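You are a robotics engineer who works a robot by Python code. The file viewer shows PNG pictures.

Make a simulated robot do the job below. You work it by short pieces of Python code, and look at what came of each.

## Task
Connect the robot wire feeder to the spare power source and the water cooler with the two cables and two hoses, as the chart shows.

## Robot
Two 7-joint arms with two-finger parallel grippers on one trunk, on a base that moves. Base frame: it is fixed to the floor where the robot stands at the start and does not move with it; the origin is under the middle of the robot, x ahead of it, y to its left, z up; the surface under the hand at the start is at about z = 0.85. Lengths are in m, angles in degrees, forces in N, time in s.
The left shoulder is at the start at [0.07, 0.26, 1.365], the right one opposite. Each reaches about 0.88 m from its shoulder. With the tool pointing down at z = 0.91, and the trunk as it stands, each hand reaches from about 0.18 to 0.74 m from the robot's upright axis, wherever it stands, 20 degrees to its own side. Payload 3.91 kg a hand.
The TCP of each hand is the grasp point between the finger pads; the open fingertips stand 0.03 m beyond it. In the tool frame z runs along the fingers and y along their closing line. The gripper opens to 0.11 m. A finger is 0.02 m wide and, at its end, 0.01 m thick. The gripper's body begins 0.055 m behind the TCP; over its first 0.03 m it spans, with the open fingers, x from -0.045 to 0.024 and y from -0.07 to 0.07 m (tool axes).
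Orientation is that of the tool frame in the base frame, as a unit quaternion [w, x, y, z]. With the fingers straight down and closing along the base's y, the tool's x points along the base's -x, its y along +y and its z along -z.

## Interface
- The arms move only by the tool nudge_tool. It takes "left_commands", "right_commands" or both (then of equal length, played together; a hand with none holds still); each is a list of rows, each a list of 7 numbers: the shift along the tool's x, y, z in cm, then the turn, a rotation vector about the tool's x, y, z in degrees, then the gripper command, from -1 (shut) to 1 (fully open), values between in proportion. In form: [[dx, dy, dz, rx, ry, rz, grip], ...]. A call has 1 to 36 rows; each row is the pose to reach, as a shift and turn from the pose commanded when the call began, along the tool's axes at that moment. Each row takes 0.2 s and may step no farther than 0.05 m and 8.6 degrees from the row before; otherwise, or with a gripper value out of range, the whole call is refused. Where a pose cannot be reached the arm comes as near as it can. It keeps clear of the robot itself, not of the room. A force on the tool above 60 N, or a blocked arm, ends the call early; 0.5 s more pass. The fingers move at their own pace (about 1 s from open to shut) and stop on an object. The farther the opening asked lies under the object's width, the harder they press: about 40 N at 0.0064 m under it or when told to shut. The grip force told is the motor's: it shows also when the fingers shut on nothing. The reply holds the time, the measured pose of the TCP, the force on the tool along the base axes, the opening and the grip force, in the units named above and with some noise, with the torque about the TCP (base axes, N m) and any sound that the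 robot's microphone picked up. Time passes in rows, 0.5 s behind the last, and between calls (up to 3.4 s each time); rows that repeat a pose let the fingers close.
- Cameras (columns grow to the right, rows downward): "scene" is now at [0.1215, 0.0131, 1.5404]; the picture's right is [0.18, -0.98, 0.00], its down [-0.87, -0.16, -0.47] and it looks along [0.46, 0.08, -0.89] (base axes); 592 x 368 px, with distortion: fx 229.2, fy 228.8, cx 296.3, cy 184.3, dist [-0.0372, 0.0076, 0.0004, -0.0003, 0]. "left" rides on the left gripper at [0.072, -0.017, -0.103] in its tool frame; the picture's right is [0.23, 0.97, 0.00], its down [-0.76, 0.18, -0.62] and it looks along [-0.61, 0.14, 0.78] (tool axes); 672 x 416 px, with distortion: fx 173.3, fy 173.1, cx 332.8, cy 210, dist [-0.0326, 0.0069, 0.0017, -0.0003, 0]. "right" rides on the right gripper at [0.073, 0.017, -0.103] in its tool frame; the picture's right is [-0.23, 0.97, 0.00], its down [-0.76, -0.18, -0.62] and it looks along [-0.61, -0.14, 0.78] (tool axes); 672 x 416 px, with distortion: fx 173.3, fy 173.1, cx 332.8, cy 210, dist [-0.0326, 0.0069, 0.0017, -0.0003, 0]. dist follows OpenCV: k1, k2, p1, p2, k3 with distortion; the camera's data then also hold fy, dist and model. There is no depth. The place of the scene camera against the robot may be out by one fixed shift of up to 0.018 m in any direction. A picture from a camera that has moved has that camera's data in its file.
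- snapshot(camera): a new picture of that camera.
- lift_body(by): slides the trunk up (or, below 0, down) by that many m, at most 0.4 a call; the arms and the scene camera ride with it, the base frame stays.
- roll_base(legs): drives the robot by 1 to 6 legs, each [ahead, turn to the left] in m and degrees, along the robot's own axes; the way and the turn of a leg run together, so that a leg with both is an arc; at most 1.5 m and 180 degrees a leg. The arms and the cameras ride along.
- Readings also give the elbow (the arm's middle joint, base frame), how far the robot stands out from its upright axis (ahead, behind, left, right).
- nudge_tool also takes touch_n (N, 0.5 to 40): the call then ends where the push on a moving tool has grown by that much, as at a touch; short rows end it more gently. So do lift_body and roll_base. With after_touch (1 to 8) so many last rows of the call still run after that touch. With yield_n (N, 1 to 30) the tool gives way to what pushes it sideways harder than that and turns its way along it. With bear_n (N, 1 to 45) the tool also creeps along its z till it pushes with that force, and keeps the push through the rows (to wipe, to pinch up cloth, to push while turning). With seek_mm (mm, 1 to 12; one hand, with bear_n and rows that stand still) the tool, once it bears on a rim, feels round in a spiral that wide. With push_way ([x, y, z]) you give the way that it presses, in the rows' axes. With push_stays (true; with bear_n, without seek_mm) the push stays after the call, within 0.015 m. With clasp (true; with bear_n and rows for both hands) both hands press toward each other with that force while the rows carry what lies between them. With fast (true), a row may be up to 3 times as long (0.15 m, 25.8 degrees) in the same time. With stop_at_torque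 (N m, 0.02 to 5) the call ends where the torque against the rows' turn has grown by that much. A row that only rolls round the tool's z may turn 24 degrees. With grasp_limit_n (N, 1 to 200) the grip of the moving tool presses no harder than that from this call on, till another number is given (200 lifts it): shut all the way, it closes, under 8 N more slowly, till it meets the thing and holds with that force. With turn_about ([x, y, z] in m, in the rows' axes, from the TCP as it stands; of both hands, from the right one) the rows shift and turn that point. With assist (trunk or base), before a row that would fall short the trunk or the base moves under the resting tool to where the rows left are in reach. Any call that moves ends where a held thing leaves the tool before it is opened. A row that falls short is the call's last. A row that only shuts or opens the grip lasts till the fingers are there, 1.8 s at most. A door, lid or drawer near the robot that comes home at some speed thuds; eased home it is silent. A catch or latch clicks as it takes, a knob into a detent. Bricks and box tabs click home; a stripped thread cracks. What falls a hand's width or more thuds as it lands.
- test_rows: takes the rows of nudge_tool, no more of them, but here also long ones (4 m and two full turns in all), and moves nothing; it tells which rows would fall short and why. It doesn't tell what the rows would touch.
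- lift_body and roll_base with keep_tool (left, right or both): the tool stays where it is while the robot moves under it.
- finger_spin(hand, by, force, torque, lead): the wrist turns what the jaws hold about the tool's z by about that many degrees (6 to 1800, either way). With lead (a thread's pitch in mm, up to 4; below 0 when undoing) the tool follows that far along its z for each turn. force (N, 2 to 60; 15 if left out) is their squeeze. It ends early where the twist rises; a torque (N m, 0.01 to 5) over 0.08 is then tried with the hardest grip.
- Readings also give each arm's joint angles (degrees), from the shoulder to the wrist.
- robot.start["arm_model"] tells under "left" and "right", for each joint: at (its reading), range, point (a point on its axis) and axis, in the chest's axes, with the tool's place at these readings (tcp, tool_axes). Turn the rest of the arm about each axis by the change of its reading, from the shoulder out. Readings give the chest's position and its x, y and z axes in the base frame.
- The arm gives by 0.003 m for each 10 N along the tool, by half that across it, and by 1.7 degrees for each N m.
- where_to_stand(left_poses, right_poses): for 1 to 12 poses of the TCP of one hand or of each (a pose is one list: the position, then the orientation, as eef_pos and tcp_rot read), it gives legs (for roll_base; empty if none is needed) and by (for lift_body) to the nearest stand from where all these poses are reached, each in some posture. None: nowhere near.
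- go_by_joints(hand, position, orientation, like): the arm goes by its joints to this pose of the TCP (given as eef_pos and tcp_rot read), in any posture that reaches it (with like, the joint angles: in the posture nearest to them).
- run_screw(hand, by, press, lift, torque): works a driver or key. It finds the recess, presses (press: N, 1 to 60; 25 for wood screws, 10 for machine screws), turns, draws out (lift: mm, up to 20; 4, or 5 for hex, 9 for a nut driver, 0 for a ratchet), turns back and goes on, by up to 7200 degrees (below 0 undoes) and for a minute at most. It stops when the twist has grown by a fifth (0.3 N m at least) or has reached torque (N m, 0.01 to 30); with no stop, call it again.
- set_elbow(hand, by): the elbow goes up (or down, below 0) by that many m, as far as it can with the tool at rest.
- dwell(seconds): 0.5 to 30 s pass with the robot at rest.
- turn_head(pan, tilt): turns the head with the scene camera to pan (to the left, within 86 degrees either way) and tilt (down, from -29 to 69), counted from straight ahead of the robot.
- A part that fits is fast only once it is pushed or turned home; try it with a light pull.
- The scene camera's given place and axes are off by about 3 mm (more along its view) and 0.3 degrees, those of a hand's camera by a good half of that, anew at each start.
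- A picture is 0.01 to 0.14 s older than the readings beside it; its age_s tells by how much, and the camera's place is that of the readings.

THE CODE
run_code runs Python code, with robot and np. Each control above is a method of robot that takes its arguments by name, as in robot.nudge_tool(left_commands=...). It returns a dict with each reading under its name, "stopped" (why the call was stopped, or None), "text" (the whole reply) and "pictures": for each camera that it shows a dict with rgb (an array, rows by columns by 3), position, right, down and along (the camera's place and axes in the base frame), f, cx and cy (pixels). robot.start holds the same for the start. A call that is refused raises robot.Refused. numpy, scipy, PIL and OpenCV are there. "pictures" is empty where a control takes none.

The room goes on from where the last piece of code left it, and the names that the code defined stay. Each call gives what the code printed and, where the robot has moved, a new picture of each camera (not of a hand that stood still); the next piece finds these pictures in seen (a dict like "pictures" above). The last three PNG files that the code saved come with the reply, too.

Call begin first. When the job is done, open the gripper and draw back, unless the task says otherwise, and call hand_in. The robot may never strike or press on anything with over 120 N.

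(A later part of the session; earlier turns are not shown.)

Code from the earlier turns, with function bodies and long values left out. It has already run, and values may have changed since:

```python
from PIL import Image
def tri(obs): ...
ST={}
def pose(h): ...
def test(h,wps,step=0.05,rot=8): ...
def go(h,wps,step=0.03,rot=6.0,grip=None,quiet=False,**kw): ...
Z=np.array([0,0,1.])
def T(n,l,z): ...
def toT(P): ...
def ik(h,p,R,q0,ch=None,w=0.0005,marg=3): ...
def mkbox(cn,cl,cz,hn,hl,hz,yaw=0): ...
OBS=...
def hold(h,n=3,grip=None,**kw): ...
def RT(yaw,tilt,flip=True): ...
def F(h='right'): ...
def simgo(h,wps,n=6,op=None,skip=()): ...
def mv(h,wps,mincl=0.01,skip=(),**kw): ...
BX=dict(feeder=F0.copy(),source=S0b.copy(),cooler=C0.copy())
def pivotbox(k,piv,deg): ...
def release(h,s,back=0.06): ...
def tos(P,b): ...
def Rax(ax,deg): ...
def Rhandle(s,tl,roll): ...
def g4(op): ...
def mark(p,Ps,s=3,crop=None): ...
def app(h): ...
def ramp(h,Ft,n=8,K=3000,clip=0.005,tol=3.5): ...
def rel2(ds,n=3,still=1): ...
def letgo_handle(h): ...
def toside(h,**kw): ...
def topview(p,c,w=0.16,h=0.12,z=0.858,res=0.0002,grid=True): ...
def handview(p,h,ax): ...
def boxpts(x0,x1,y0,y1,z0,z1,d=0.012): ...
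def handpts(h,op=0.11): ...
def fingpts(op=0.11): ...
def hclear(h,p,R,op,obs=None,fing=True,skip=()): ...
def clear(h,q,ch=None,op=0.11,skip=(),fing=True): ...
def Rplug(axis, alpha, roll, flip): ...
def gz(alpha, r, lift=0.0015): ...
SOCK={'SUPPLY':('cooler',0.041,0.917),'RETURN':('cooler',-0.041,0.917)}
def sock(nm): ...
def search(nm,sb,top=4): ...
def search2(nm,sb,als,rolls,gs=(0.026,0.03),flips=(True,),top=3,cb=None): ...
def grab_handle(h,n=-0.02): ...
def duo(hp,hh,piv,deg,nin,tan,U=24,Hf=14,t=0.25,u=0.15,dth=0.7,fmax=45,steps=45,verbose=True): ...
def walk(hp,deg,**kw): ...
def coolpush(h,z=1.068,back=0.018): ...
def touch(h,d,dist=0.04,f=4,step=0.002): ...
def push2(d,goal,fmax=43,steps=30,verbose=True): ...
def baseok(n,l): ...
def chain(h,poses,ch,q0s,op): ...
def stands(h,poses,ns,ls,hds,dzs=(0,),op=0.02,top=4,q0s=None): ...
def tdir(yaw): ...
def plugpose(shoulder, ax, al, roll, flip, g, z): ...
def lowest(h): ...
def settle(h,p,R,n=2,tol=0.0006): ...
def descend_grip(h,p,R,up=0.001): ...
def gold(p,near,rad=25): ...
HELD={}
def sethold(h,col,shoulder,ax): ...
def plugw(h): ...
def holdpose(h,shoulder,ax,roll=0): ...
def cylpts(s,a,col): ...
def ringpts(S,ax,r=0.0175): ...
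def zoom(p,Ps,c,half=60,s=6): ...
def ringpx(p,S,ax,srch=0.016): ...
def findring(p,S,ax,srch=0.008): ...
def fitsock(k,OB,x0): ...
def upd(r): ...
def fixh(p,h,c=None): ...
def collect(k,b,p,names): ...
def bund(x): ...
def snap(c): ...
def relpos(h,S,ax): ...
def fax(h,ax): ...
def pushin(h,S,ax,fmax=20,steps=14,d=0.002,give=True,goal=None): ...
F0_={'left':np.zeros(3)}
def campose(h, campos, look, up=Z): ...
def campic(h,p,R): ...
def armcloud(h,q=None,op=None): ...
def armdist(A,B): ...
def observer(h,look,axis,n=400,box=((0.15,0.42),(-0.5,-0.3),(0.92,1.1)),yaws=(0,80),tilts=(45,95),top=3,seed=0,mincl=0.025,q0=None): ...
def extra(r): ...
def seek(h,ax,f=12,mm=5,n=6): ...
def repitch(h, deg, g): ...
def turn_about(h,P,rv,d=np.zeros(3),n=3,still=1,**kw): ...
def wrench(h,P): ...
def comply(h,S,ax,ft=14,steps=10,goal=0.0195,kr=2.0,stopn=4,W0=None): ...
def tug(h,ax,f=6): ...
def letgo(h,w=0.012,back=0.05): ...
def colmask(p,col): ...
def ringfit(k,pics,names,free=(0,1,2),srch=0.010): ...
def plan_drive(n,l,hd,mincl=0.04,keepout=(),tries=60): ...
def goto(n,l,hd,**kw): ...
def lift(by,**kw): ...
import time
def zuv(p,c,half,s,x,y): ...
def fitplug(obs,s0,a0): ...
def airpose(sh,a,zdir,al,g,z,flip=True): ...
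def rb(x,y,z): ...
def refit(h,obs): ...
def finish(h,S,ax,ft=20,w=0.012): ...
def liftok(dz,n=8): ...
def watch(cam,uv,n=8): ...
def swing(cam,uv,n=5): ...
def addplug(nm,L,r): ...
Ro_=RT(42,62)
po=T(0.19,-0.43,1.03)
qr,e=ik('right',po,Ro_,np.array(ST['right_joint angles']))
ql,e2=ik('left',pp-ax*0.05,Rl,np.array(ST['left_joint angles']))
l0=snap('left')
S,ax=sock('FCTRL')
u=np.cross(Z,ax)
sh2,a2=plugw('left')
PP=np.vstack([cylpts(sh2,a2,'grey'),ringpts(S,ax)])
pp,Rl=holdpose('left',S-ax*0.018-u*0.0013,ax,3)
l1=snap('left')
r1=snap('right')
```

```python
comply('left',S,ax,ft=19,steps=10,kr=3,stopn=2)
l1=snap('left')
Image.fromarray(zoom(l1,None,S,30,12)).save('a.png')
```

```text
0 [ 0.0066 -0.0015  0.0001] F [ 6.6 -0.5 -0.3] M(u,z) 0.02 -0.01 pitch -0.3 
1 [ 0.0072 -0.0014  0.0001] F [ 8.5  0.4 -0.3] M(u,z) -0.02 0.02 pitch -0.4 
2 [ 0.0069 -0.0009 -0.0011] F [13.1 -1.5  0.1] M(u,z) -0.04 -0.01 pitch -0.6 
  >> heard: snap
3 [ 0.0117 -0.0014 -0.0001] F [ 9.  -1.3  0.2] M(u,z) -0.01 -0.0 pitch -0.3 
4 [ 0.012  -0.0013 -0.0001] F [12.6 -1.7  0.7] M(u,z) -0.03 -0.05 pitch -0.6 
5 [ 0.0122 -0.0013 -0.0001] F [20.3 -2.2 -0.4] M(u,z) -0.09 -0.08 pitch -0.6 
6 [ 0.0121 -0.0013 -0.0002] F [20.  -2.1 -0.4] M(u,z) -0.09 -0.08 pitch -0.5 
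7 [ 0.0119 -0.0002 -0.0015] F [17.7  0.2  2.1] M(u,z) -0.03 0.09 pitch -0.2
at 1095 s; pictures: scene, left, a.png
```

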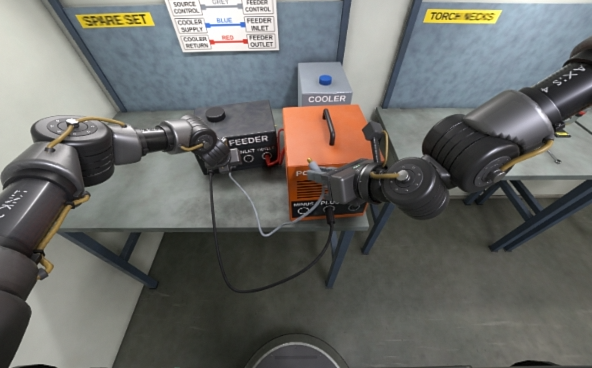

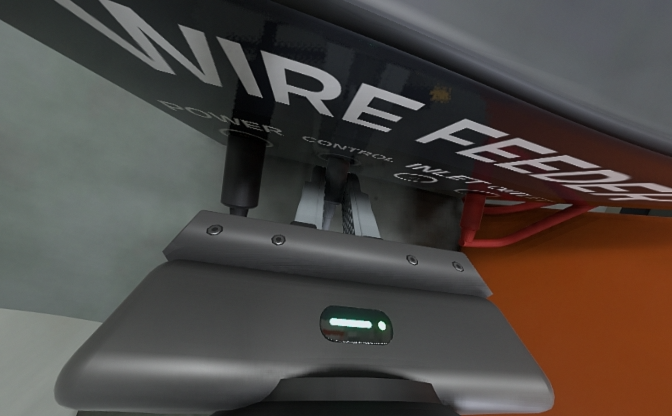

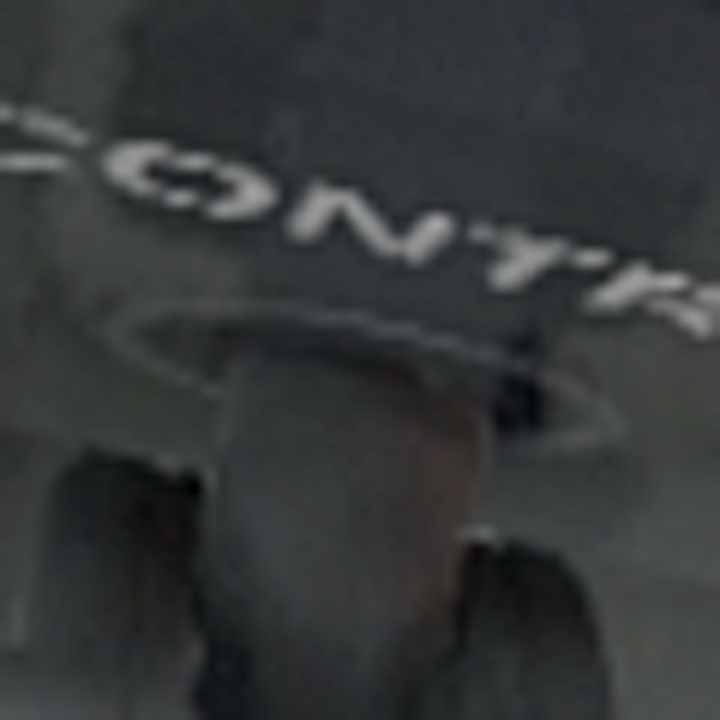

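```python
finish('left',S,ax,ft=18)
p,R=pose('left')
r=mv('left',[(p-R[:,2]*0.06,R),(p-R[:,2]*0.14+u*0.02,R)],step=0.015,mincl=0.003,touch_n=6);HELD.pop('left',None)
addplug('FCTRL',0.06,0.009)
S,ax=sock('SCTRL');u=np.cross(Z,ax)
pp,Rr=holdpose('right',S-ax*0.018,ax,-40)
w=[(T(0.15,-0.58,1.10),Rplug(tdir(12),38,-55,True)),(pp-ax*0.04+Z*0.04,Rr)]
print(simgo('right',w),test('right',w)['text'])
```

```text
0 [ 0.0119 -0.0002 -0.0015] F [17.9  1.5  1.8] M(u,z) -0.03 0.11 pitch -0.2 
1 [ 0.0118 -0.0003 -0.0015] F [16.8 -1.2  0.4] M(u,z) 0.02 0.02 pitch -0.1 
2 [ 0.0119 -0.0003 -0.0015] F [17.6  0.1 -0.4] M(u,z) 0.02 -0.0 pitch -0.0 
tug [-6.4  2.3 -0. ] moved -0.0009
holds True
0 [ 0.0112 -0.0023  0.    ] F [ 2.5  0.9 -0.1] M(u,z) -0.03 -0.02 pitch 0.7 
1 [ 0.0112 -0.0021 -0.0001] F [ 5.9  0.4 -0.8] M(u,z) -0.01 -0.01 pitch 0.4 
2 [ 0.0114 -0.0022 -0.0001] F [13.5  1.4 -0.3] M(u,z) 0.03 0.03 pitch 0.1 
F [ 0.1082  1.014  -0.2   ]
sim ((0.013, 'fing-feeder'), 20, np.float64(0.0), array([  96.,   32., -108.,   99.,  -64.,  -30.,  -14.]))
left [ 0.3476 -0.2355  1.0461] F [-0.292   0.4059 -0.9   ] J [96.5, 32.4, -108.5, 100.0, -64.0, -29.7, -13.4]
((0.051, 'fing-pPLUS'), 1, np.float64(0.001), array([  86.,   54., -143.,  129.,   22.,  -33.,  -57.])) every row is in reach
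at 1115 s; pictures: scene, left
```

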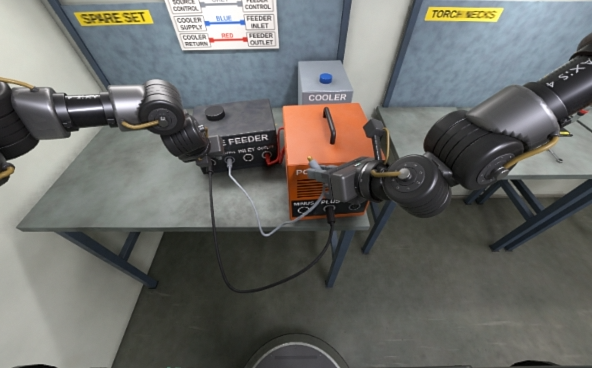

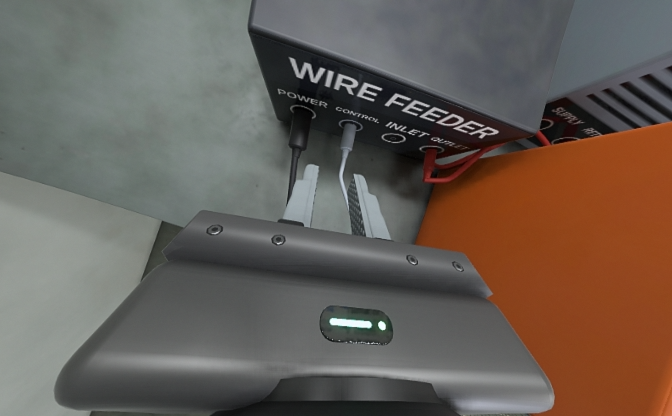

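```python
r=mv('right',w[:1],step=0.02,mincl=0.02)
r=upd(robot.set_elbow(hand='right',by=-0.08));print(ST['right_joint angles'],ST.get('right_elbow'))
r=mv('right',w[1:],step=0.018,mincl=0.02,touch_n=6)
r0=snap('right')
r=mv('right',[(pp-ax*0.014,Rr)],step=0.012,mincl=0.015,touch_n=6)
r=mv('left',[(T(0.2,-0.33,1.12),RT(-40,50)),(T(0.12,-0.52,1.04),RT(-58,55))],step=0.03,mincl=0.03,grip=-1)
r1=snap('right');l1=snap('left');print(armdist(armcloud('left'),armcloud('right')))
ringfit('source',[r0,r1,l1],['SCTRL','PLUS'][:1],free=(0,1))
S,ax=sock('SCTRL');u=np.cross(Z,ax);sh2,a2=plugw('right');PP=np.vstack([cylpts(sh2,a2,'grey'),ringpts(S,ax)])
C=S-ax*0.015
Image.fromarray(np.hstack([zoom(r1,PP,C,40,9),zoom(l1,PP,C,24,15)])).save('a.png')
```

```text
sim ((0.052, 'fing-source'), 1, np.float64(0.001), array([ 101.,   45., -137.,  138.,   15.,  -30.,  -35.]))
right [ 0.1513 -0.5785  1.0988] F [-0.3575  0.5312 -0.2   ] J [93.0, 49.0, -123.9, 137.2, 4.4, -29.6, -33.2]
[71.5, 53.2, -91.2, 137.3, -17.7, -29.7, -31.1] [0.3133, -0.9729, 1.2332]
sim ((0.051, 'fing-pPLUS'), 7, np.float64(0.0), array([ 55.,  63., -96., 129.,  -5., -32., -58.]))
right [ 0.1505 -0.6903  0.9684] F [ 0.1068 -0.6623 -0.1   ] J [53.1, 63.4, -93.1, 129.8, -5.9, -32.8, -57.9]
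sim ((0.042, 'fing-source'), 16, np.float64(0.0), array([ 51.,  59., -94., 120.,  -3., -28., -61.]))
right [ 0.1766 -0.6879  0.9281] F [0.3162 0.0057 0.2   ] J [51.4, 59.1, -94.5, 120.6, -2.2, -27.5, -61.6]
sim ((0.047, 'fing-source'), 6, np.float64(0.0), array([ 73.,  23., -99., 131., -29., -54., -79.]))
left [ 0.1225 -0.523   1.0366] F [ 0.2564 -0.1851 -0.4   ] J [72.8, 22.3, -99.0, 129.8, -27.9, -53.9, -80.0]
0.11832842754766995
source [ 0.373  -0.5859  3.5448] from start [-0.0875  0.0041  4.1448] ['SCTRL', 'SCTRL', 'SCTRL'] [-0.4  0.3  0.  -0.4  0.6  0. ]
at 1132 s; pictures: scene, right, left, a.png
```

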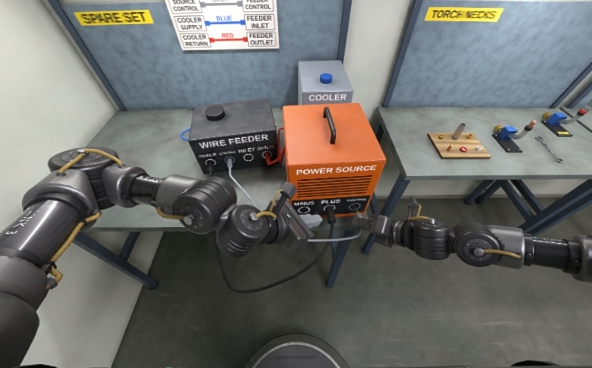

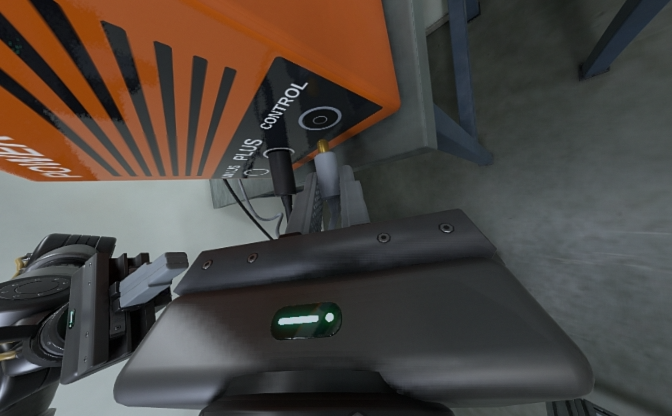

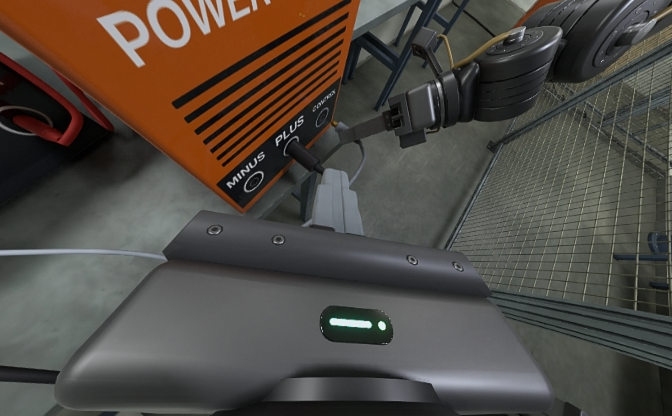

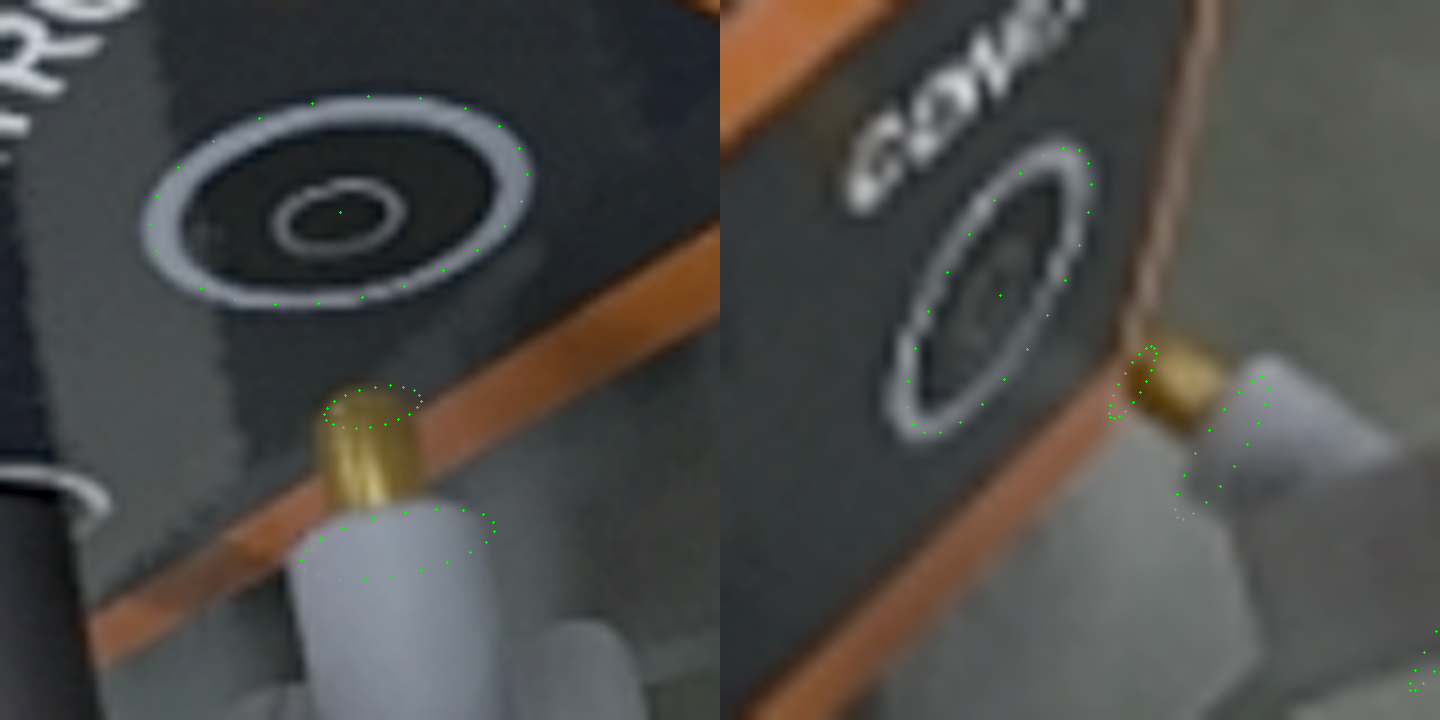

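```python
Sh,e=tri([(r1,*zuv(r1,C,40,9,339,216)),(l1,*zuv(l1,C,24,15,272,292))]);print('hole',toT(Sh),e,toT(Sh-S))
Tp,e=tri([(r1,*zuv(r1,C,40,9,364,404)),(l1,*zuv(l1,C,24,15,428,372))]);print('tip',toT(Tp),e,toT(Tp-(sh2+a2*0.013)))
d=Tp-Sh;print(d@ax,d@u,d[2])
p,R=pose('right');tg=p-d-ax*0.005
go('right',[(tg,R)],step=0.004,quiet=True,touch_n=6);settle('right',tg,R);print(relpos('right',S,ax))
hold('right',3);F0_['right']=app('right');W0=wrench('right',S)
pushin('right',S,ax,fmax=5,steps=6,d=0.002)
r1=snap('right');l1=snap('left')
Image.fromarray(np.hstack([zoom(r1,None,S,30,12),zoom(l1,None,S,24,15)])).save('a.png')
```

```text
hole [ 0.2443 -0.6736  0.9174] [0.0005, 0.0005] [ 0.0003  0.0006 -0.0001]
tip [ 0.2244 -0.677   0.9201] [0.0004, 0.0004] [-0.0007 -0.0012  0.0019]
-0.02007123450793928 -0.002153281823385984 0.0026718419189377673
[-0.0041  0.0019 -0.0016]
0 [-0.0008  0.0013 -0.0008] [-0.4 -0.3 -0. ] [0.0, 0.03, -0.04] 
1 [ 0.0006  0.0028 -0.0013] [-0.  -0.9 -0.7] [-0.02, -0.01, -0.04] 
2 [ 0.0019  0.0034 -0.0014] [ 1.1 -2.1  1.3] [0.0, 0.03, 0.05] 
3 [ 0.0031  0.0031 -0.0017] [ 2.3 -1.6  1.4] [-0.05, 0.06, 0.05] 
4 [ 0.0052  0.0017 -0.0019] [ 2.5 -0.8  2. ] [-0.11, 0.07, 0.01] 
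5 [ 0.0053  0.0031 -0.0017] [ 4.9 -0.7  1.2] [-0.03, 0.05, 0.03]
at 1141 s; pictures: scene, right, a.png
```

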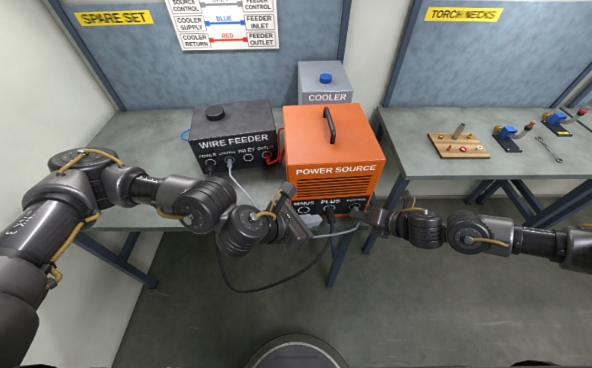

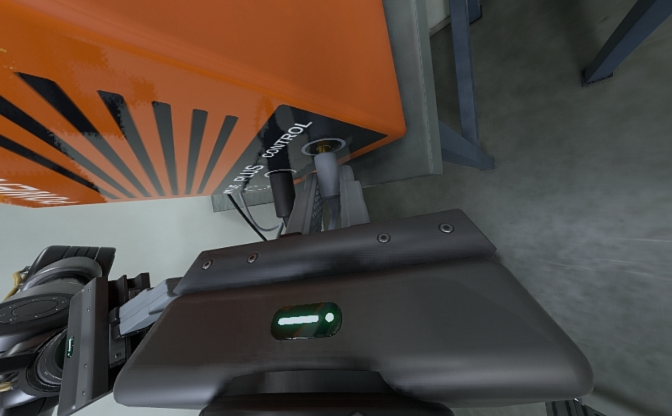

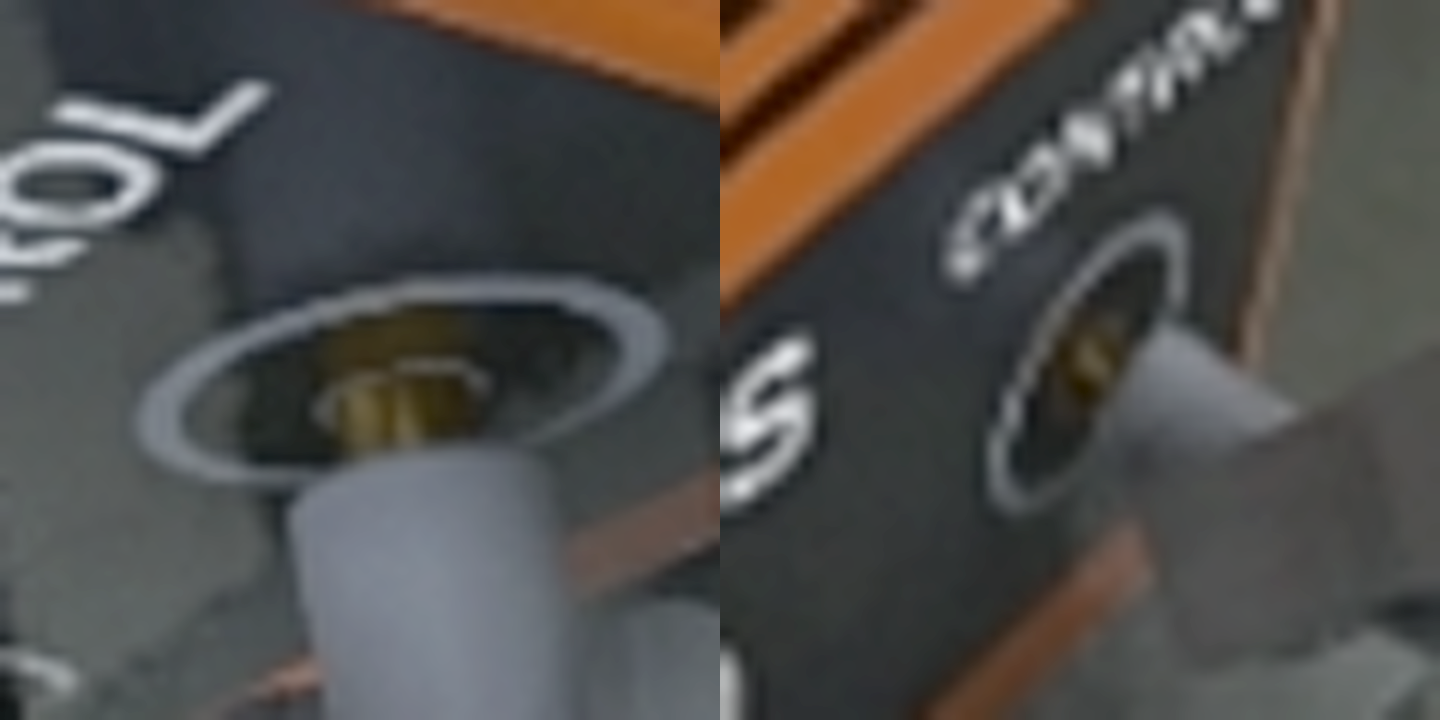

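```python
comply('right',S,ax,ft=19,steps=10,kr=3,stopn=2)
r1=snap('right');l1=snap('left')
Image.fromarray(np.hstack([zoom(r1,None,S,30,12),zoom(l1,None,S,24,15)])).save('a.png')
```

```text
0 [ 0.0064  0.0032 -0.0025] F [ 7.4 -0.4 -0.2] M(u,z) 0.01 -0.02 pitch 0.2 
1 [ 0.0081  0.0023 -0.0018] F [11.7 -0.4 -0.7] M(u,z) -0.04 -0.06 pitch -0.1 
  >> heard: snap
2 [ 0.0112  0.0025 -0.0016] F [ 8.6 -0.6  1.3] M(u,z) -0.01 -0.06 pitch 0.0 
3 [ 0.0115  0.0026 -0.0016] F [13.1  0.9  0.8] M(u,z) -0.01 -0.09 pitch -0.0 
4 [ 0.0115  0.0024 -0.0016] F [17.3 -0.4 -1.2] M(u,z) -0.04 -0.1 pitch 0.1 
5 [ 0.0116  0.0024 -0.0016] F [19.2  0.3 -2. ] M(u,z) 0.0 -0.13 pitch 0.1 
6 [ 0.0116  0.0024 -0.0017] F [19.3  1.   0.5] M(u,z) -0.07 0.08 pitch 0.1
at 1149 s; pictures: scene, right, a.png
```

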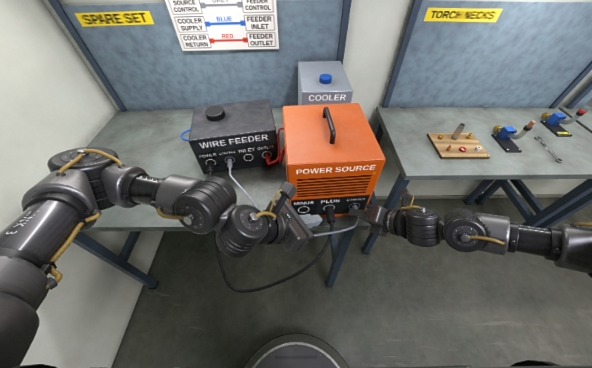

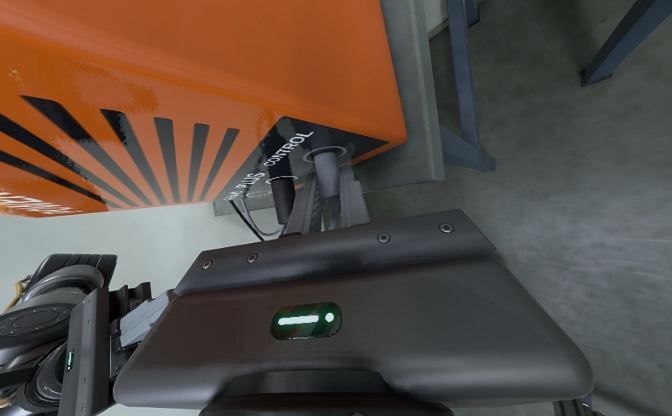

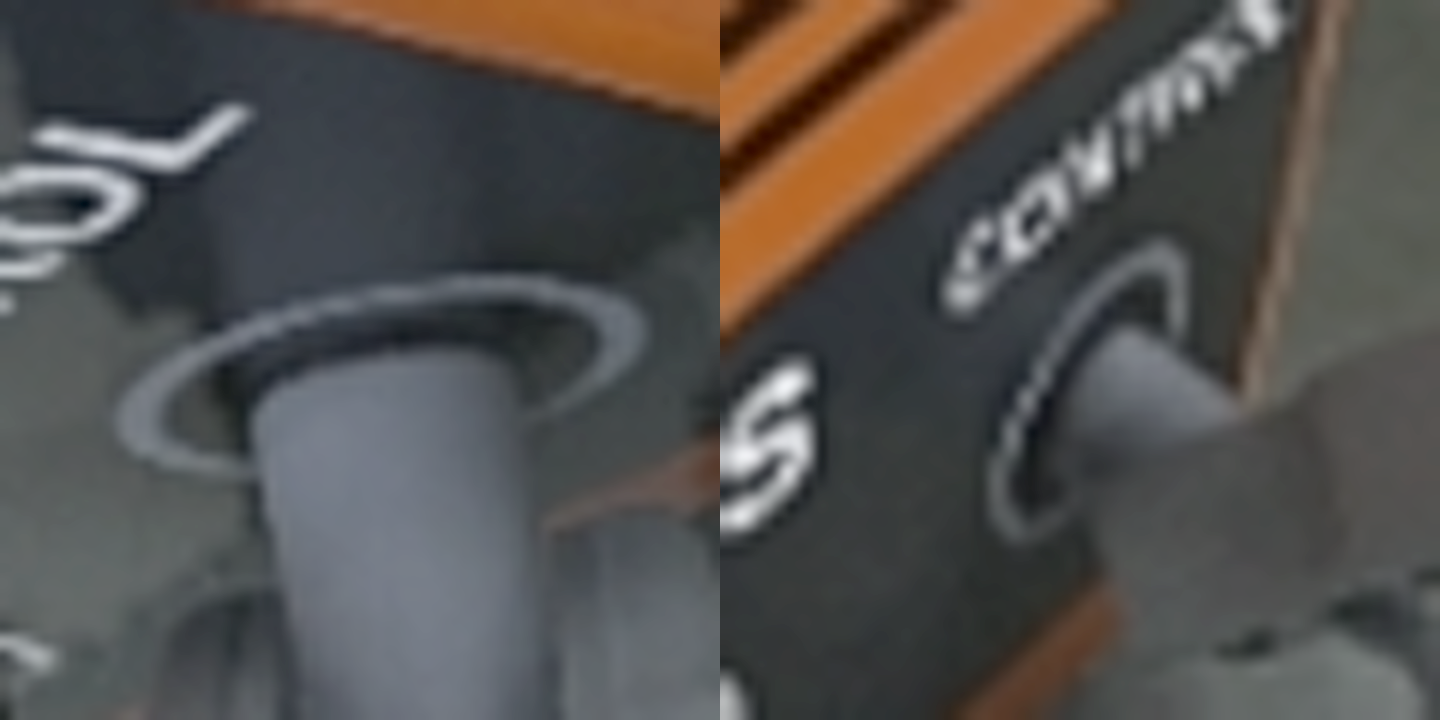

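```python
finish('right',S,ax,ft=18)
p,R=pose('right')
r=mv('right',[(p-R[:,2]*0.06,R)],step=0.012,mincl=0.003,touch_n=6);HELD.pop('right',None);addplug('SCTRL',0.06,0.009)
r=mv('left',[(T(0.16,-0.33,1.15),RT(-45,45))],step=0.03,mincl=0.03)
S,ax=sock('SUPPLY');u=np.cross(Z,ax);res=[]
for flip in(True,False):
  for al in(-5,0,3,6,10,15,20,25):
    for roll in(20,25,30,35,40,45,50,60):
      for g in(0.024,0.029):
        c=[]
        for d in(0,0.019):
            p,R=plugpose(S-ax*d,ax,al,roll,flip,g,0.021);c.append(hclear('left',p,R,0.0143,fing=False)[0])
        res.append((min(c),c,flip,al,roll,g))
res.sort(key=lambda x:-x[0][0])
for x in res[:16]: print(x[1:])
print([x[1:] for x in res if not x[2]][:3])
```

```text
0 [ 0.0115  0.0024 -0.0018] F [16.4 -0.4  1.3] M(u,z) -0.04 0.09 pitch -0.0 
1 [ 0.0116  0.0023 -0.0016] F [17.9  1.3 -1.1] M(u,z) -0.03 0.05 pitch 0.1 
2 [ 0.0116  0.0023 -0.0016] F [18.6 -0.3  0.4] M(u,z) -0.06 0.0 pitch 0.1 
tug [-5.9 -3.6  2.9] moved -0.0007
holds True
0 [ 0.0111  0.0034 -0.0025] F [ 2.3 -0.6  1.2] M(u,z) 0.04 0.02 pitch 0.6 
1 [ 0.011   0.0034 -0.0025] F [8.1 0.7 0.4] M(u,z) 0.01 -0.0 pitch 0.6 
2 [ 0.011   0.0035 -0.0025] F [10.7  1.8 -0.2] M(u,z) 0.07 0.05 pitch 0.6 
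F [-0.1908  0.0598 -0.7   ]
sim ((0.015, 'fing-source'), 19, np.float64(0.0), array([ 55.,  65., -94., 125.,  -5., -26., -58.]))
right [ 0.1712 -0.7129  0.9622] F [-0.8588  0.2691  0.6   ] J [54.4, 64.8, -93.4, 125.0, -5.7, -26.7, -58.1]
sim ((0.069, 'fing-source'), 1, np.float64(0.0), array([ 112.,   46., -111.,  143.,  -45.,  -29.,  -45.]))
left [ 0.1587 -0.3288  1.1534] F [ 0.883   0.1425 -0.2   ] J [119.8, 43.7, -121.9, 143.8, -36.0, -29.7, -46.4]
([(0.009, 'hand-cooler'), (0.011, 'wrist-source')], True, 3, 35, 0.029)
([(0.009, 'hand-cooler'), (0.008, 'wrist-feeder')], True, 3, 40, 0.029)
([(0.007, 'wrist-cooler'), (0.009, 'hand-cooler')], True, 3, 30, 0.029)
([(0.008, 'hand-cooler'), (0.007, 'wrist-source')], True, 6, 40, 0.024)
([(0.005, 'hand-cooler'), (0.015, 'hand-cooler')], True, 0, 35, 0.029)
([(0.005, 'hand-cooler'), (0.009, 'wrist-feeder')], True, 0, 40, 0.029)
([(0.004, 'hand-cooler'), (0.016, 'wrist-source')], True, 3, 35, 0.024)
([(0.004, 'hand-cooler'), (0.009, 'wrist-feeder')], True, 3, 40, 0.024)
([(0.008, 'hand-cooler'), (0.004, 'wrist-source')], True, 6, 35, 0.024)
([(0.003, 'wrist-cooler'), (0.009, 'hand-cooler')], True, 3, 30, 0.024)
([(0.008, 'hand-cooler'), (0.003, 'wrist-source')], True, 6, 30, 0.024)
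([(0.002, 'hand-cooler'), (0.002, 'hand-cooler')], True, 6, 25, 0.024)
([(0.009, 'wrist-feeder'), (0.002, 'wrist-source')], True, 6, 40, 0.029)
([(0.001, 'wrist-cooler'), (0.007, 'hand-cooler')], True, 0, 30, 0.029)
([(-0.0, 'hand-cooler'), (0.015, 'hand-cooler')], True, 0, 35, 0.024)
([(-0.0, 'hand-cooler'), (0.01, 'wrist-feeder')], True, 0, 40, 0.024)
[([(-0.013, 'hand-cooler'), (-0.01, 'hand-cooler')], False, -5, 45, 0.024), ([(-0.013, 'hand-cooler'), (-0.012, 'hand-source')], False, -5, 45, 0.029), ([(-0.018, 'hand-cooler'), (-0.011, 'hand-cooler')], False, -5, 40, 0.024)]
at 1167 s; pictures: scene, right, left
```

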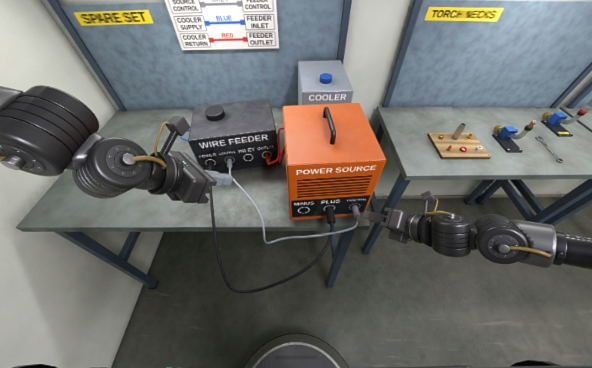

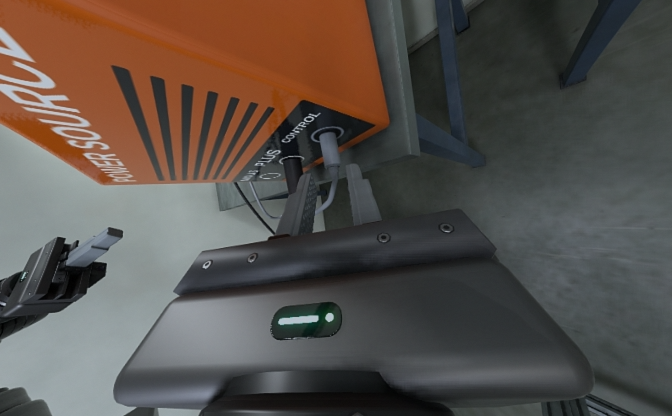

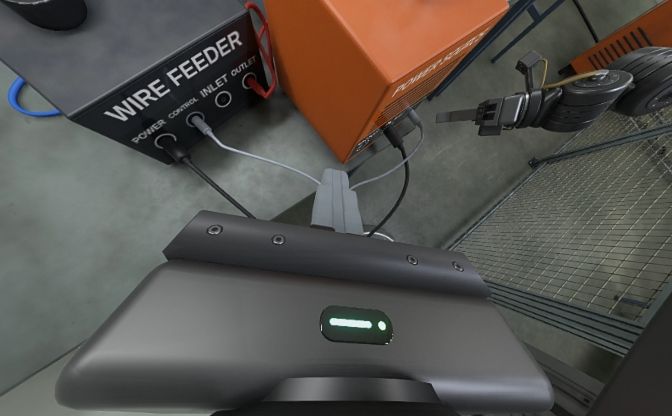

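```python
t0=time.time()
pS,RS=plugpose(S,ax,3,36,True,0.028,0.021)
print('SUPPLY');o=stands('left',[(pS,RS),(pS-ax*0.019-RS[:,2]*0.1,RS)],(-0.02,-0.08),(-0.35,-0.45,-0.55),(-30,-15,0),dzs=(0,-0.1),op=0.0143,top=10,q0s=[[85,30,-100,80,-40,10,-70]])
for nm,shb,al,roll in[('front',T(0.76,-0.387,0.858),3,0),('back3',T(0.80,-0.387,0.858),3,-8),('back32',T(0.80,-0.387,0.858),30,-8)]:
    p,R=plugpose(shb,tdir(-85),al,roll,True,0.028 if al<10 else 0.02,gz(al,0.008));print(nm,hclear('left',p,R,0.03,skip=('table',)),toT(R[:,2]))
    o=stands('left',[(p,R)],(-0.02,-0.06),(-0.35,-0.45),(-45,-30,-15),dzs=(-0.05,-0.15),op=0.03,top=5,q0s=[[85,30,-100,60,-40,30,-100]])
print(time.time()-t0)
```

```text
SUPPLY
(25, (-0.02, -0.35, -30, 0), (0.023, 'arm-feeder'), [array([ 65.,  28., -88.,  75., -38., -10., -22.]), array([ 70.,  40., -86.,  98., -46., -15., -11.])])
(25, (-0.02, -0.35, -30, -0.1), (0.023, 'arm-feeder'), [array([ 76.,  31., -89.,  86., -46., -10., -11.]), array([ 83.,  41., -86., 105., -55., -10.,   1.])])
(25, (-0.02, -0.35, -15, 0), (0.023, 'arm-feeder'), [array([ 67.,   2., -89.,  48., -42.,   1., -34.]), array([ 72.,  17., -85.,  79., -50.,  -9., -21.])])
(25, (-0.02, -0.35, -15, -0.1), (0.023, 'arm-feeder'), [array([ 77.,   7., -88.,  63., -49.,  -2., -22.]), array([ 82.,  19., -83.,  85., -58.,  -5., -10.])])
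(25, (-0.02, -0.45, -30, 0), (0.023, 'arm-feeder'), [array([ 64.,  42., -92.,  88., -33.,  -9., -23.]), array([ 71.,  55., -90., 108., -41., -11., -15.])])
(25, (-0.02, -0.45, -30, -0.1), (0.023, 'arm-feeder'), [array([ 77.,  46., -93.,  99., -43.,  -8., -12.]), array([ 85.,  57., -90., 115., -51.,  -6.,  -3.])])
(25, (-0.02, -0.45, -15, 0), (0.023, 'arm-feeder'), [array([ 67.,  19., -90.,  69., -41.,  -2., -31.]), array([ 72.,  32., -87.,  91., -48.,  -6., -21.])])
(25, (-0.02, -0.45, -15, -0.1), (0.023, 'arm-feeder'), [array([ 77.,  23., -90.,  80., -48.,  -2., -20.]), array([ 83.,  34., -86.,  98., -55.,  -2., -10.])])
(25, (-0.08, -0.35, -30, 0), (0.023, 'arm-feeder'), [array([ 67.,  24., -87.,  58., -40.,   1., -30.]), array([ 71.,  38., -84.,  84., -47.,  -6., -20.])])
(25, (-0.08, -0.35, -30, -0.1), (0.023, 'arm-feeder'), [array([ 76.,  29., -87.,  71., -47.,  -1., -20.]), array([ 82.,  40., -84.,  91., -55.,  -3., -10.])])
front [(-0.001, 'hand-feeder'), (0.018, 'wrist-feeder'), (0.025, 'fing-feeder')] [ 0.0046 -0.0521 -0.9986]
(25, (-0.02, -0.45, -45, -0.05), (0.021, 'arm-feeder'), [array([  83.,   60., -122.,   64.,  -51.,   14., -120.])])
(24, (-0.02, -0.35, -45, -0.05), (0.021, 'arm-feeder'), [array([  83.,   48., -123.,   58.,  -52.,   16., -113.])])
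(22, (-0.02, -0.45, -30, -0.05), (0.021, 'arm-feeder'), [array([  81.,   31., -125.,   41.,  -54.,   25., -125.])])
(20, (-0.02, -0.35, -45, -0.15), (0.021, 'arm-feeder'), [array([  97.,   53., -121.,   68.,  -64.,   15., -113.])])
(20, (-0.06, -0.35, -45, -0.05), (0.021, 'arm-feeder'), [array([  80.,   41., -127.,   38.,  -52.,   28., -120.])])
back3 [(0.021, 'hand-feeder'), (0.028, 'fing-apron'), (0.028, 'wrist-feeder')] [ 0.143  -0.04   -0.9889]
(24, (-0.02, -0.35, -45, -0.05), (0.028, 'arm-feeder'), [array([  83.,   47., -123.,   55.,  -48.,   11., -114.])])
(24, (-0.02, -0.35, -45, -0.15), (0.028, 'arm-feeder'), [array([  96.,   52., -122.,   65.,  -60.,    9., -114.])])
(24, (-0.02, -0.45, -45, -0.05), (0.028, 'arm-feeder'), [array([  83.,   59., -123.,   62.,  -46.,    9., -121.])])
(22, (-0.02, -0.45, -45, -0.15), (0.028, 'arm-feeder'), [array([  97.,   65., -120.,   70.,  -62.,    6., -123.])])
(21, (-0.02, -0.35, -30, -0.15), (0.028, 'arm-feeder'), [array([  90.,   20., -126.,   34.,  -60.,   24., -122.])])
back32 [(0.027, 'hand-feeder'), (0.028, 'fing-apron'), (0.028, 'wrist-feeder')] [ 0.1636 -0.4876 -0.8576]
(25, (-0.02, -0.35, -45, -0.05), (0.027, 'arm-feeder'), [array([  72.,   62., -110.,   64.,  -24.,   17., -120.])])
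(25, (-0.02, -0.35, -45, -0.15), (0.028, 'arm-feeder'), [array([  86.,   69., -109.,   74.,  -38.,   14., -121.])])
(25, (-0.02, -0.35, -30, -0.05), (0.025, 'arm-feeder'), [array([  75.,   34., -115.,   42.,  -27.,   27., -121.])])
(25, (-0.02, -0.35, -30, -0.15), (0.026, 'arm-feeder'), [array([  88.,   41., -113.,   57.,  -37.,   22., -120.])])
(25, (-0.02, -0.45, -45, -0.05), (0.026, 'arm-feeder'), [array([  70.,   71., -111.,   64.,  -20.,   24., -125.])])
10.056418895721436
at 1167 s; pictures: none, as the robot has not moved
```

```python
r=mv('right',[(T(0.15,-0.78,1.0),None),(T(0.25,-0.80,1.25),RT(35,55))],step=0.035,mincl=0.02)
r=mv('left',[(T(0.25,-0.25,1.25),RT(-40,30))],step=0.035,mincl=0.03)
r=goto(-0.03,-0.42,-40,tries=200)
print(toT(pose('left')[0]),toT(pose('right')[0]),ST['left_joint angles'])
```

```text
sim ((0.028, 'fing-pSCTRL'), 13, np.float64(0.0), array([ 95.,  72., -75., 123., -54.,  -4., -71.]))
right [ 0.2479 -0.8013  1.2522] F [-0.2449 -0.4472  0.    ] J [95.4, 72.1, -74.4, 123.5, -53.8, -4.1, -71.3]
sim ((0.144, 'fing-source'), 3, np.float64(0.0), array([ 135.,   43., -123.,  117.,  -49.,   11.,  -52.]))
left [ 0.2494 -0.2502  1.2483] F [-0.1196 -0.3817 -0.6   ] J [135.2, 43.4, -122.8, 117.3, -49.2, 11.3, -51.7]
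route [[0.0, 12.68], [0.27, 0.0], [0.0, -52.18]] clear 0.075
base [-0.0274 -0.4152  0.    ] -40.1 None
[ 0.535  -0.5891  1.2474] [ 0.182  -1.0111  1.2514] [135.1, 43.3, -122.6, 117.3, -49.4, 11.2, -51.7]
at 1177 s; pictures: scene, right, left
```

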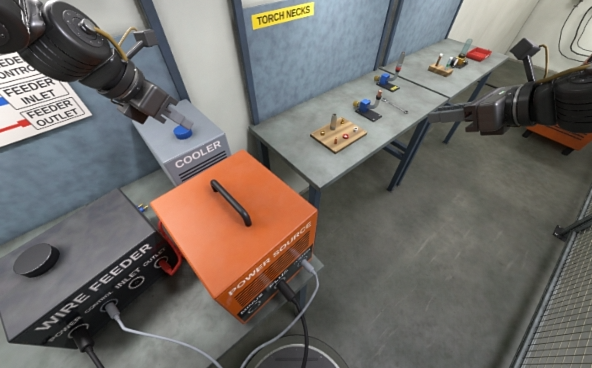

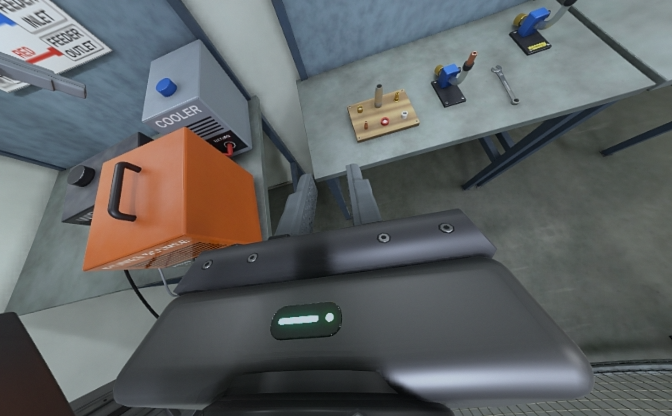

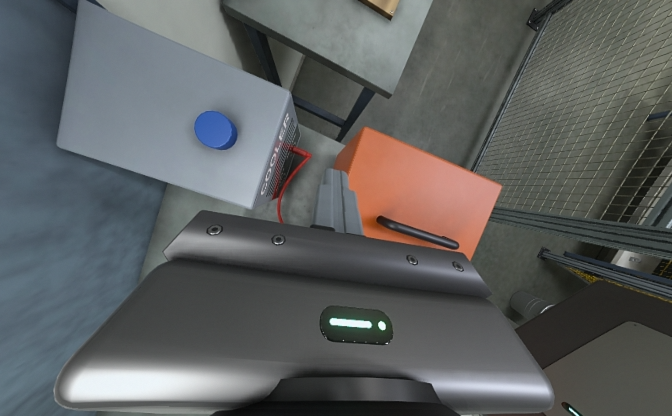

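```python
upd(robot.turn_head(pan=40,tilt=45))
r=mv('left',[(T(0.68,-0.36,1.17),RT(-80,25))],step=0.035,mincl=0.03,grip=g4(0.032))
r=mv('left',[(T(0.775,-0.33,1.02),RT(-85,8))],step=0.025,mincl=0.015)
l_=snap('left')
Image.fromarray(topview(l_,(0.78,-0.38),0.2,0.18)).save('a.png')
```

```text
sim ((0.091, 'fing-cooler'), 8, np.float64(0.0), array([ 142.,   71., -139.,  101.,  -62.,   20.,  -99.]))
left [ 0.6789 -0.3602  1.1687] F [-0.8346  0.6807 -0.1   ] J [131.8, 73.4, -124.4, 100.2, -68.8, 17.8, -100.2]
sim ((0.022, 'fing-feeder'), 11, np.float64(0.0), array([ 107.,   55., -136.,   65.,  -57.,   26., -120.]))
left [ 0.7767 -0.3279  1.0216] F [-0.4586  0.8773 -0.5   ] J [102.4, 56.0, -124.5, 62.6, -64.6, 21.8, -125.5]
at 1183 s; pictures: scene, left, a.png
```

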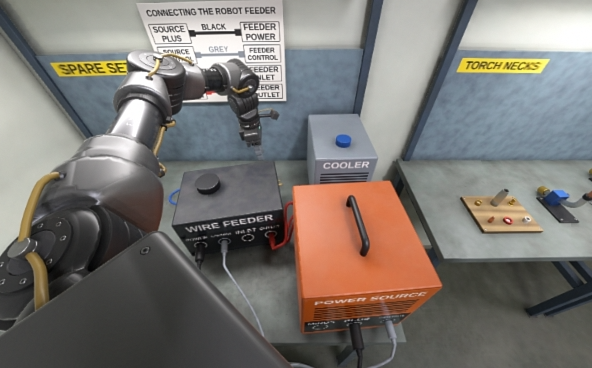

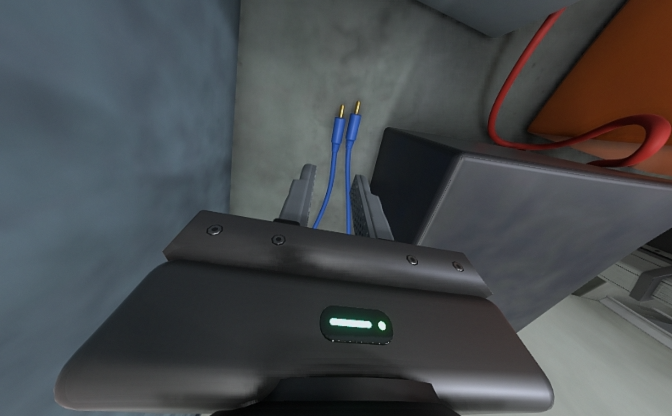

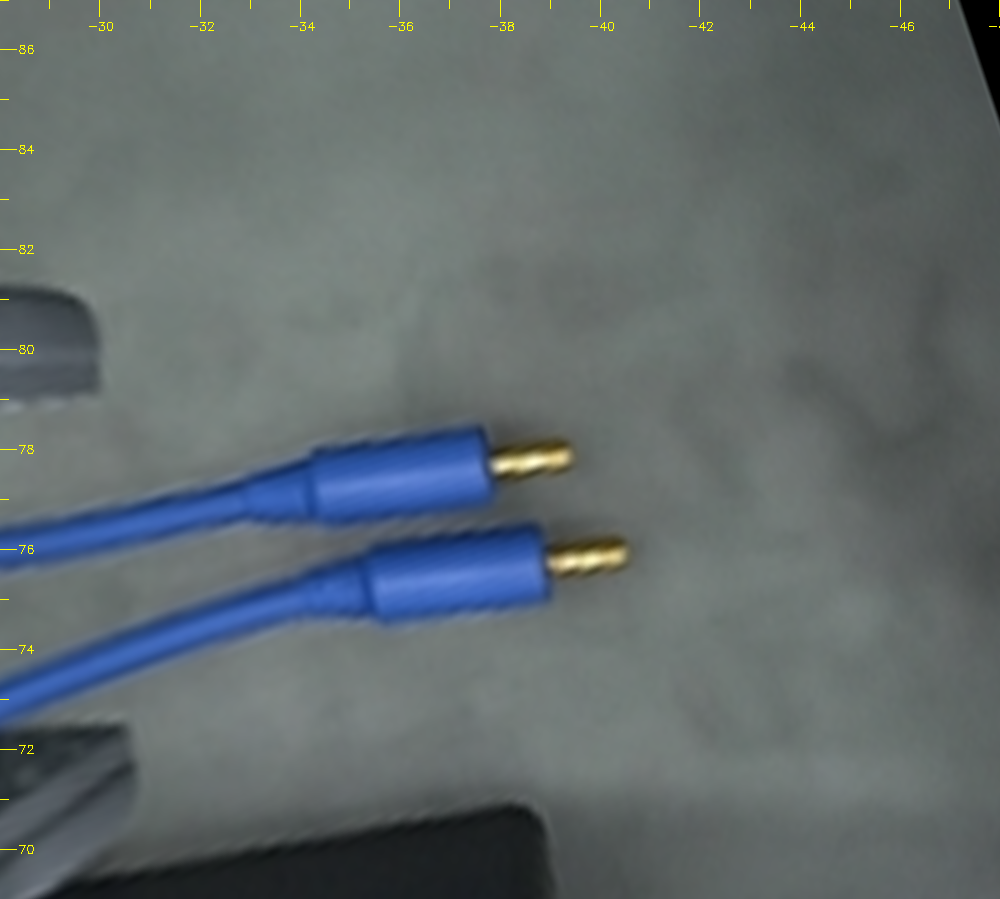

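```python
Rb=RT(-82,3);ab=tdir(-82);ub=np.cross(Z,ab)
gapc=T(0.7575,-0.322,0.853)
p0=gapc+ub*0.030-Rb[:,2]*0.03
print(hclear('left',p0,Rb,0.05,skip=('table',)))
r=mv('left',[(p0+Z*0.10,Rb)],step=0.02,mincl=0.008,grip=g4(0.05))
r=mv('left',[(p0+Z*0.025,Rb)],step=0.012,mincl=0.006,touch_n=6);settle('left',p0+Z*0.025,Rb)
l_=snap('left');Image.fromarray(topview(l_,(0.78,-0.36),0.2,0.18)).save('a.png')
r=touch('left',-Z,0.028,f=2.5,step=0.002);print(lowest('left'))
```

```text
[(0.032, 'fing-apron'), (0.037, 'hand-feeder'), (0.052, 'fing-feeder')]
sim ((0.036, 'hand-feeder'), 20, np.float64(0.0), array([  96.,   51., -127.,   54.,  -63.,   23., -125.]))
left [ 0.7862 -0.3179  0.9822] F [0.4244 1.0198 0.3   ] J [96.4, 51.4, -126.3, 54.5, -63.1, 22.7, -124.3]
sim ((0.027, 'fing-table'), 21, np.float64(0.0), array([  85.,   48., -126.,   46.,  -54.,   25., -124.]))
left [ 0.787  -0.3157  0.9071] F [-0.2507 -0.131  -0.4   ] J [85.3, 48.0, -125.8, 46.9, -54.4, 24.8, -124.3]
left NO touch [ 0.7856 -0.3194  0.851 ] went 0.0263
0.850469068742459
at 1193 s; pictures: scene, left, a.png
```

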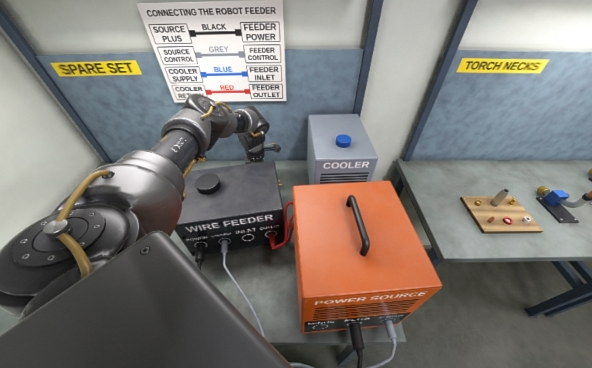

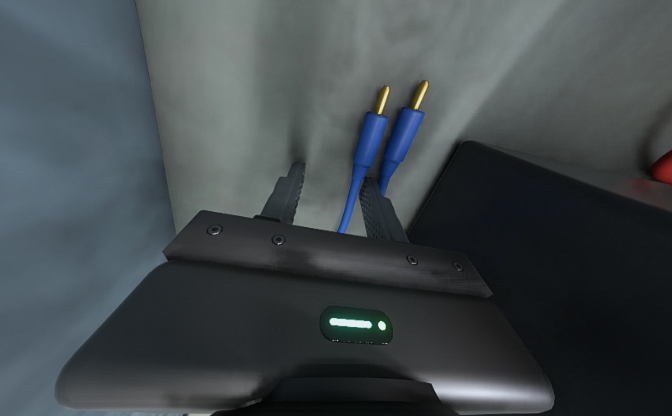

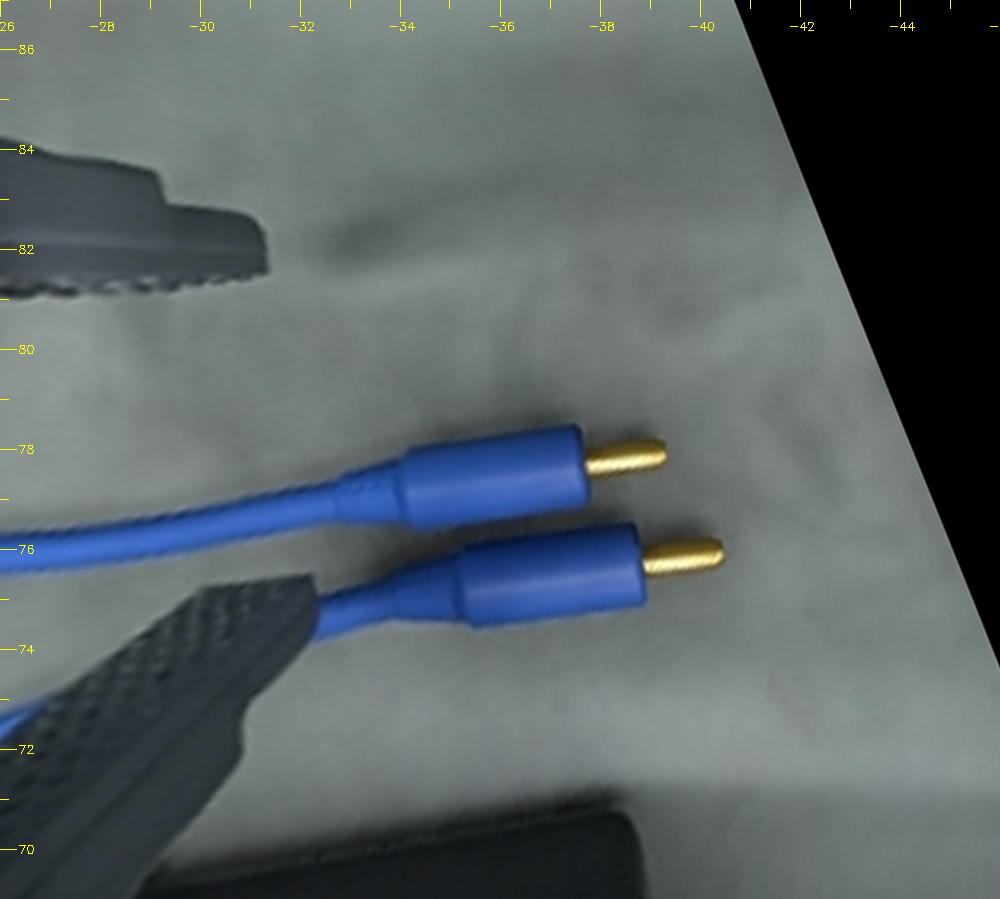

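```python
p,R=pose('left')
r=go('left',[(p+Z*0.0015+ub*0.008,R),(p+Z*0.0015+ub*0.012+ab*0.028,R)],step=0.004,quiet=True,touch_n=5)
hold('left',8,grip=g4(0.035));hold('left',6,grip=g4(0.0195))
l_=snap('left');Image.fromarray(topview(l_,(0.79,-0.37),0.14,0.12,res=0.00015)).save('a.png')
p,R=pose('left');print(toT(p+R[:,2]*0.0245),lowest('left'),ST['left_opening'],F('left'))
```

```text
[ 0.8009 -0.3449  0.8578] 0.8517848838964489 0.019 [ 0.2265 -0.2806  0.    ]
at 1199 s; pictures: scene, left, a.png
```

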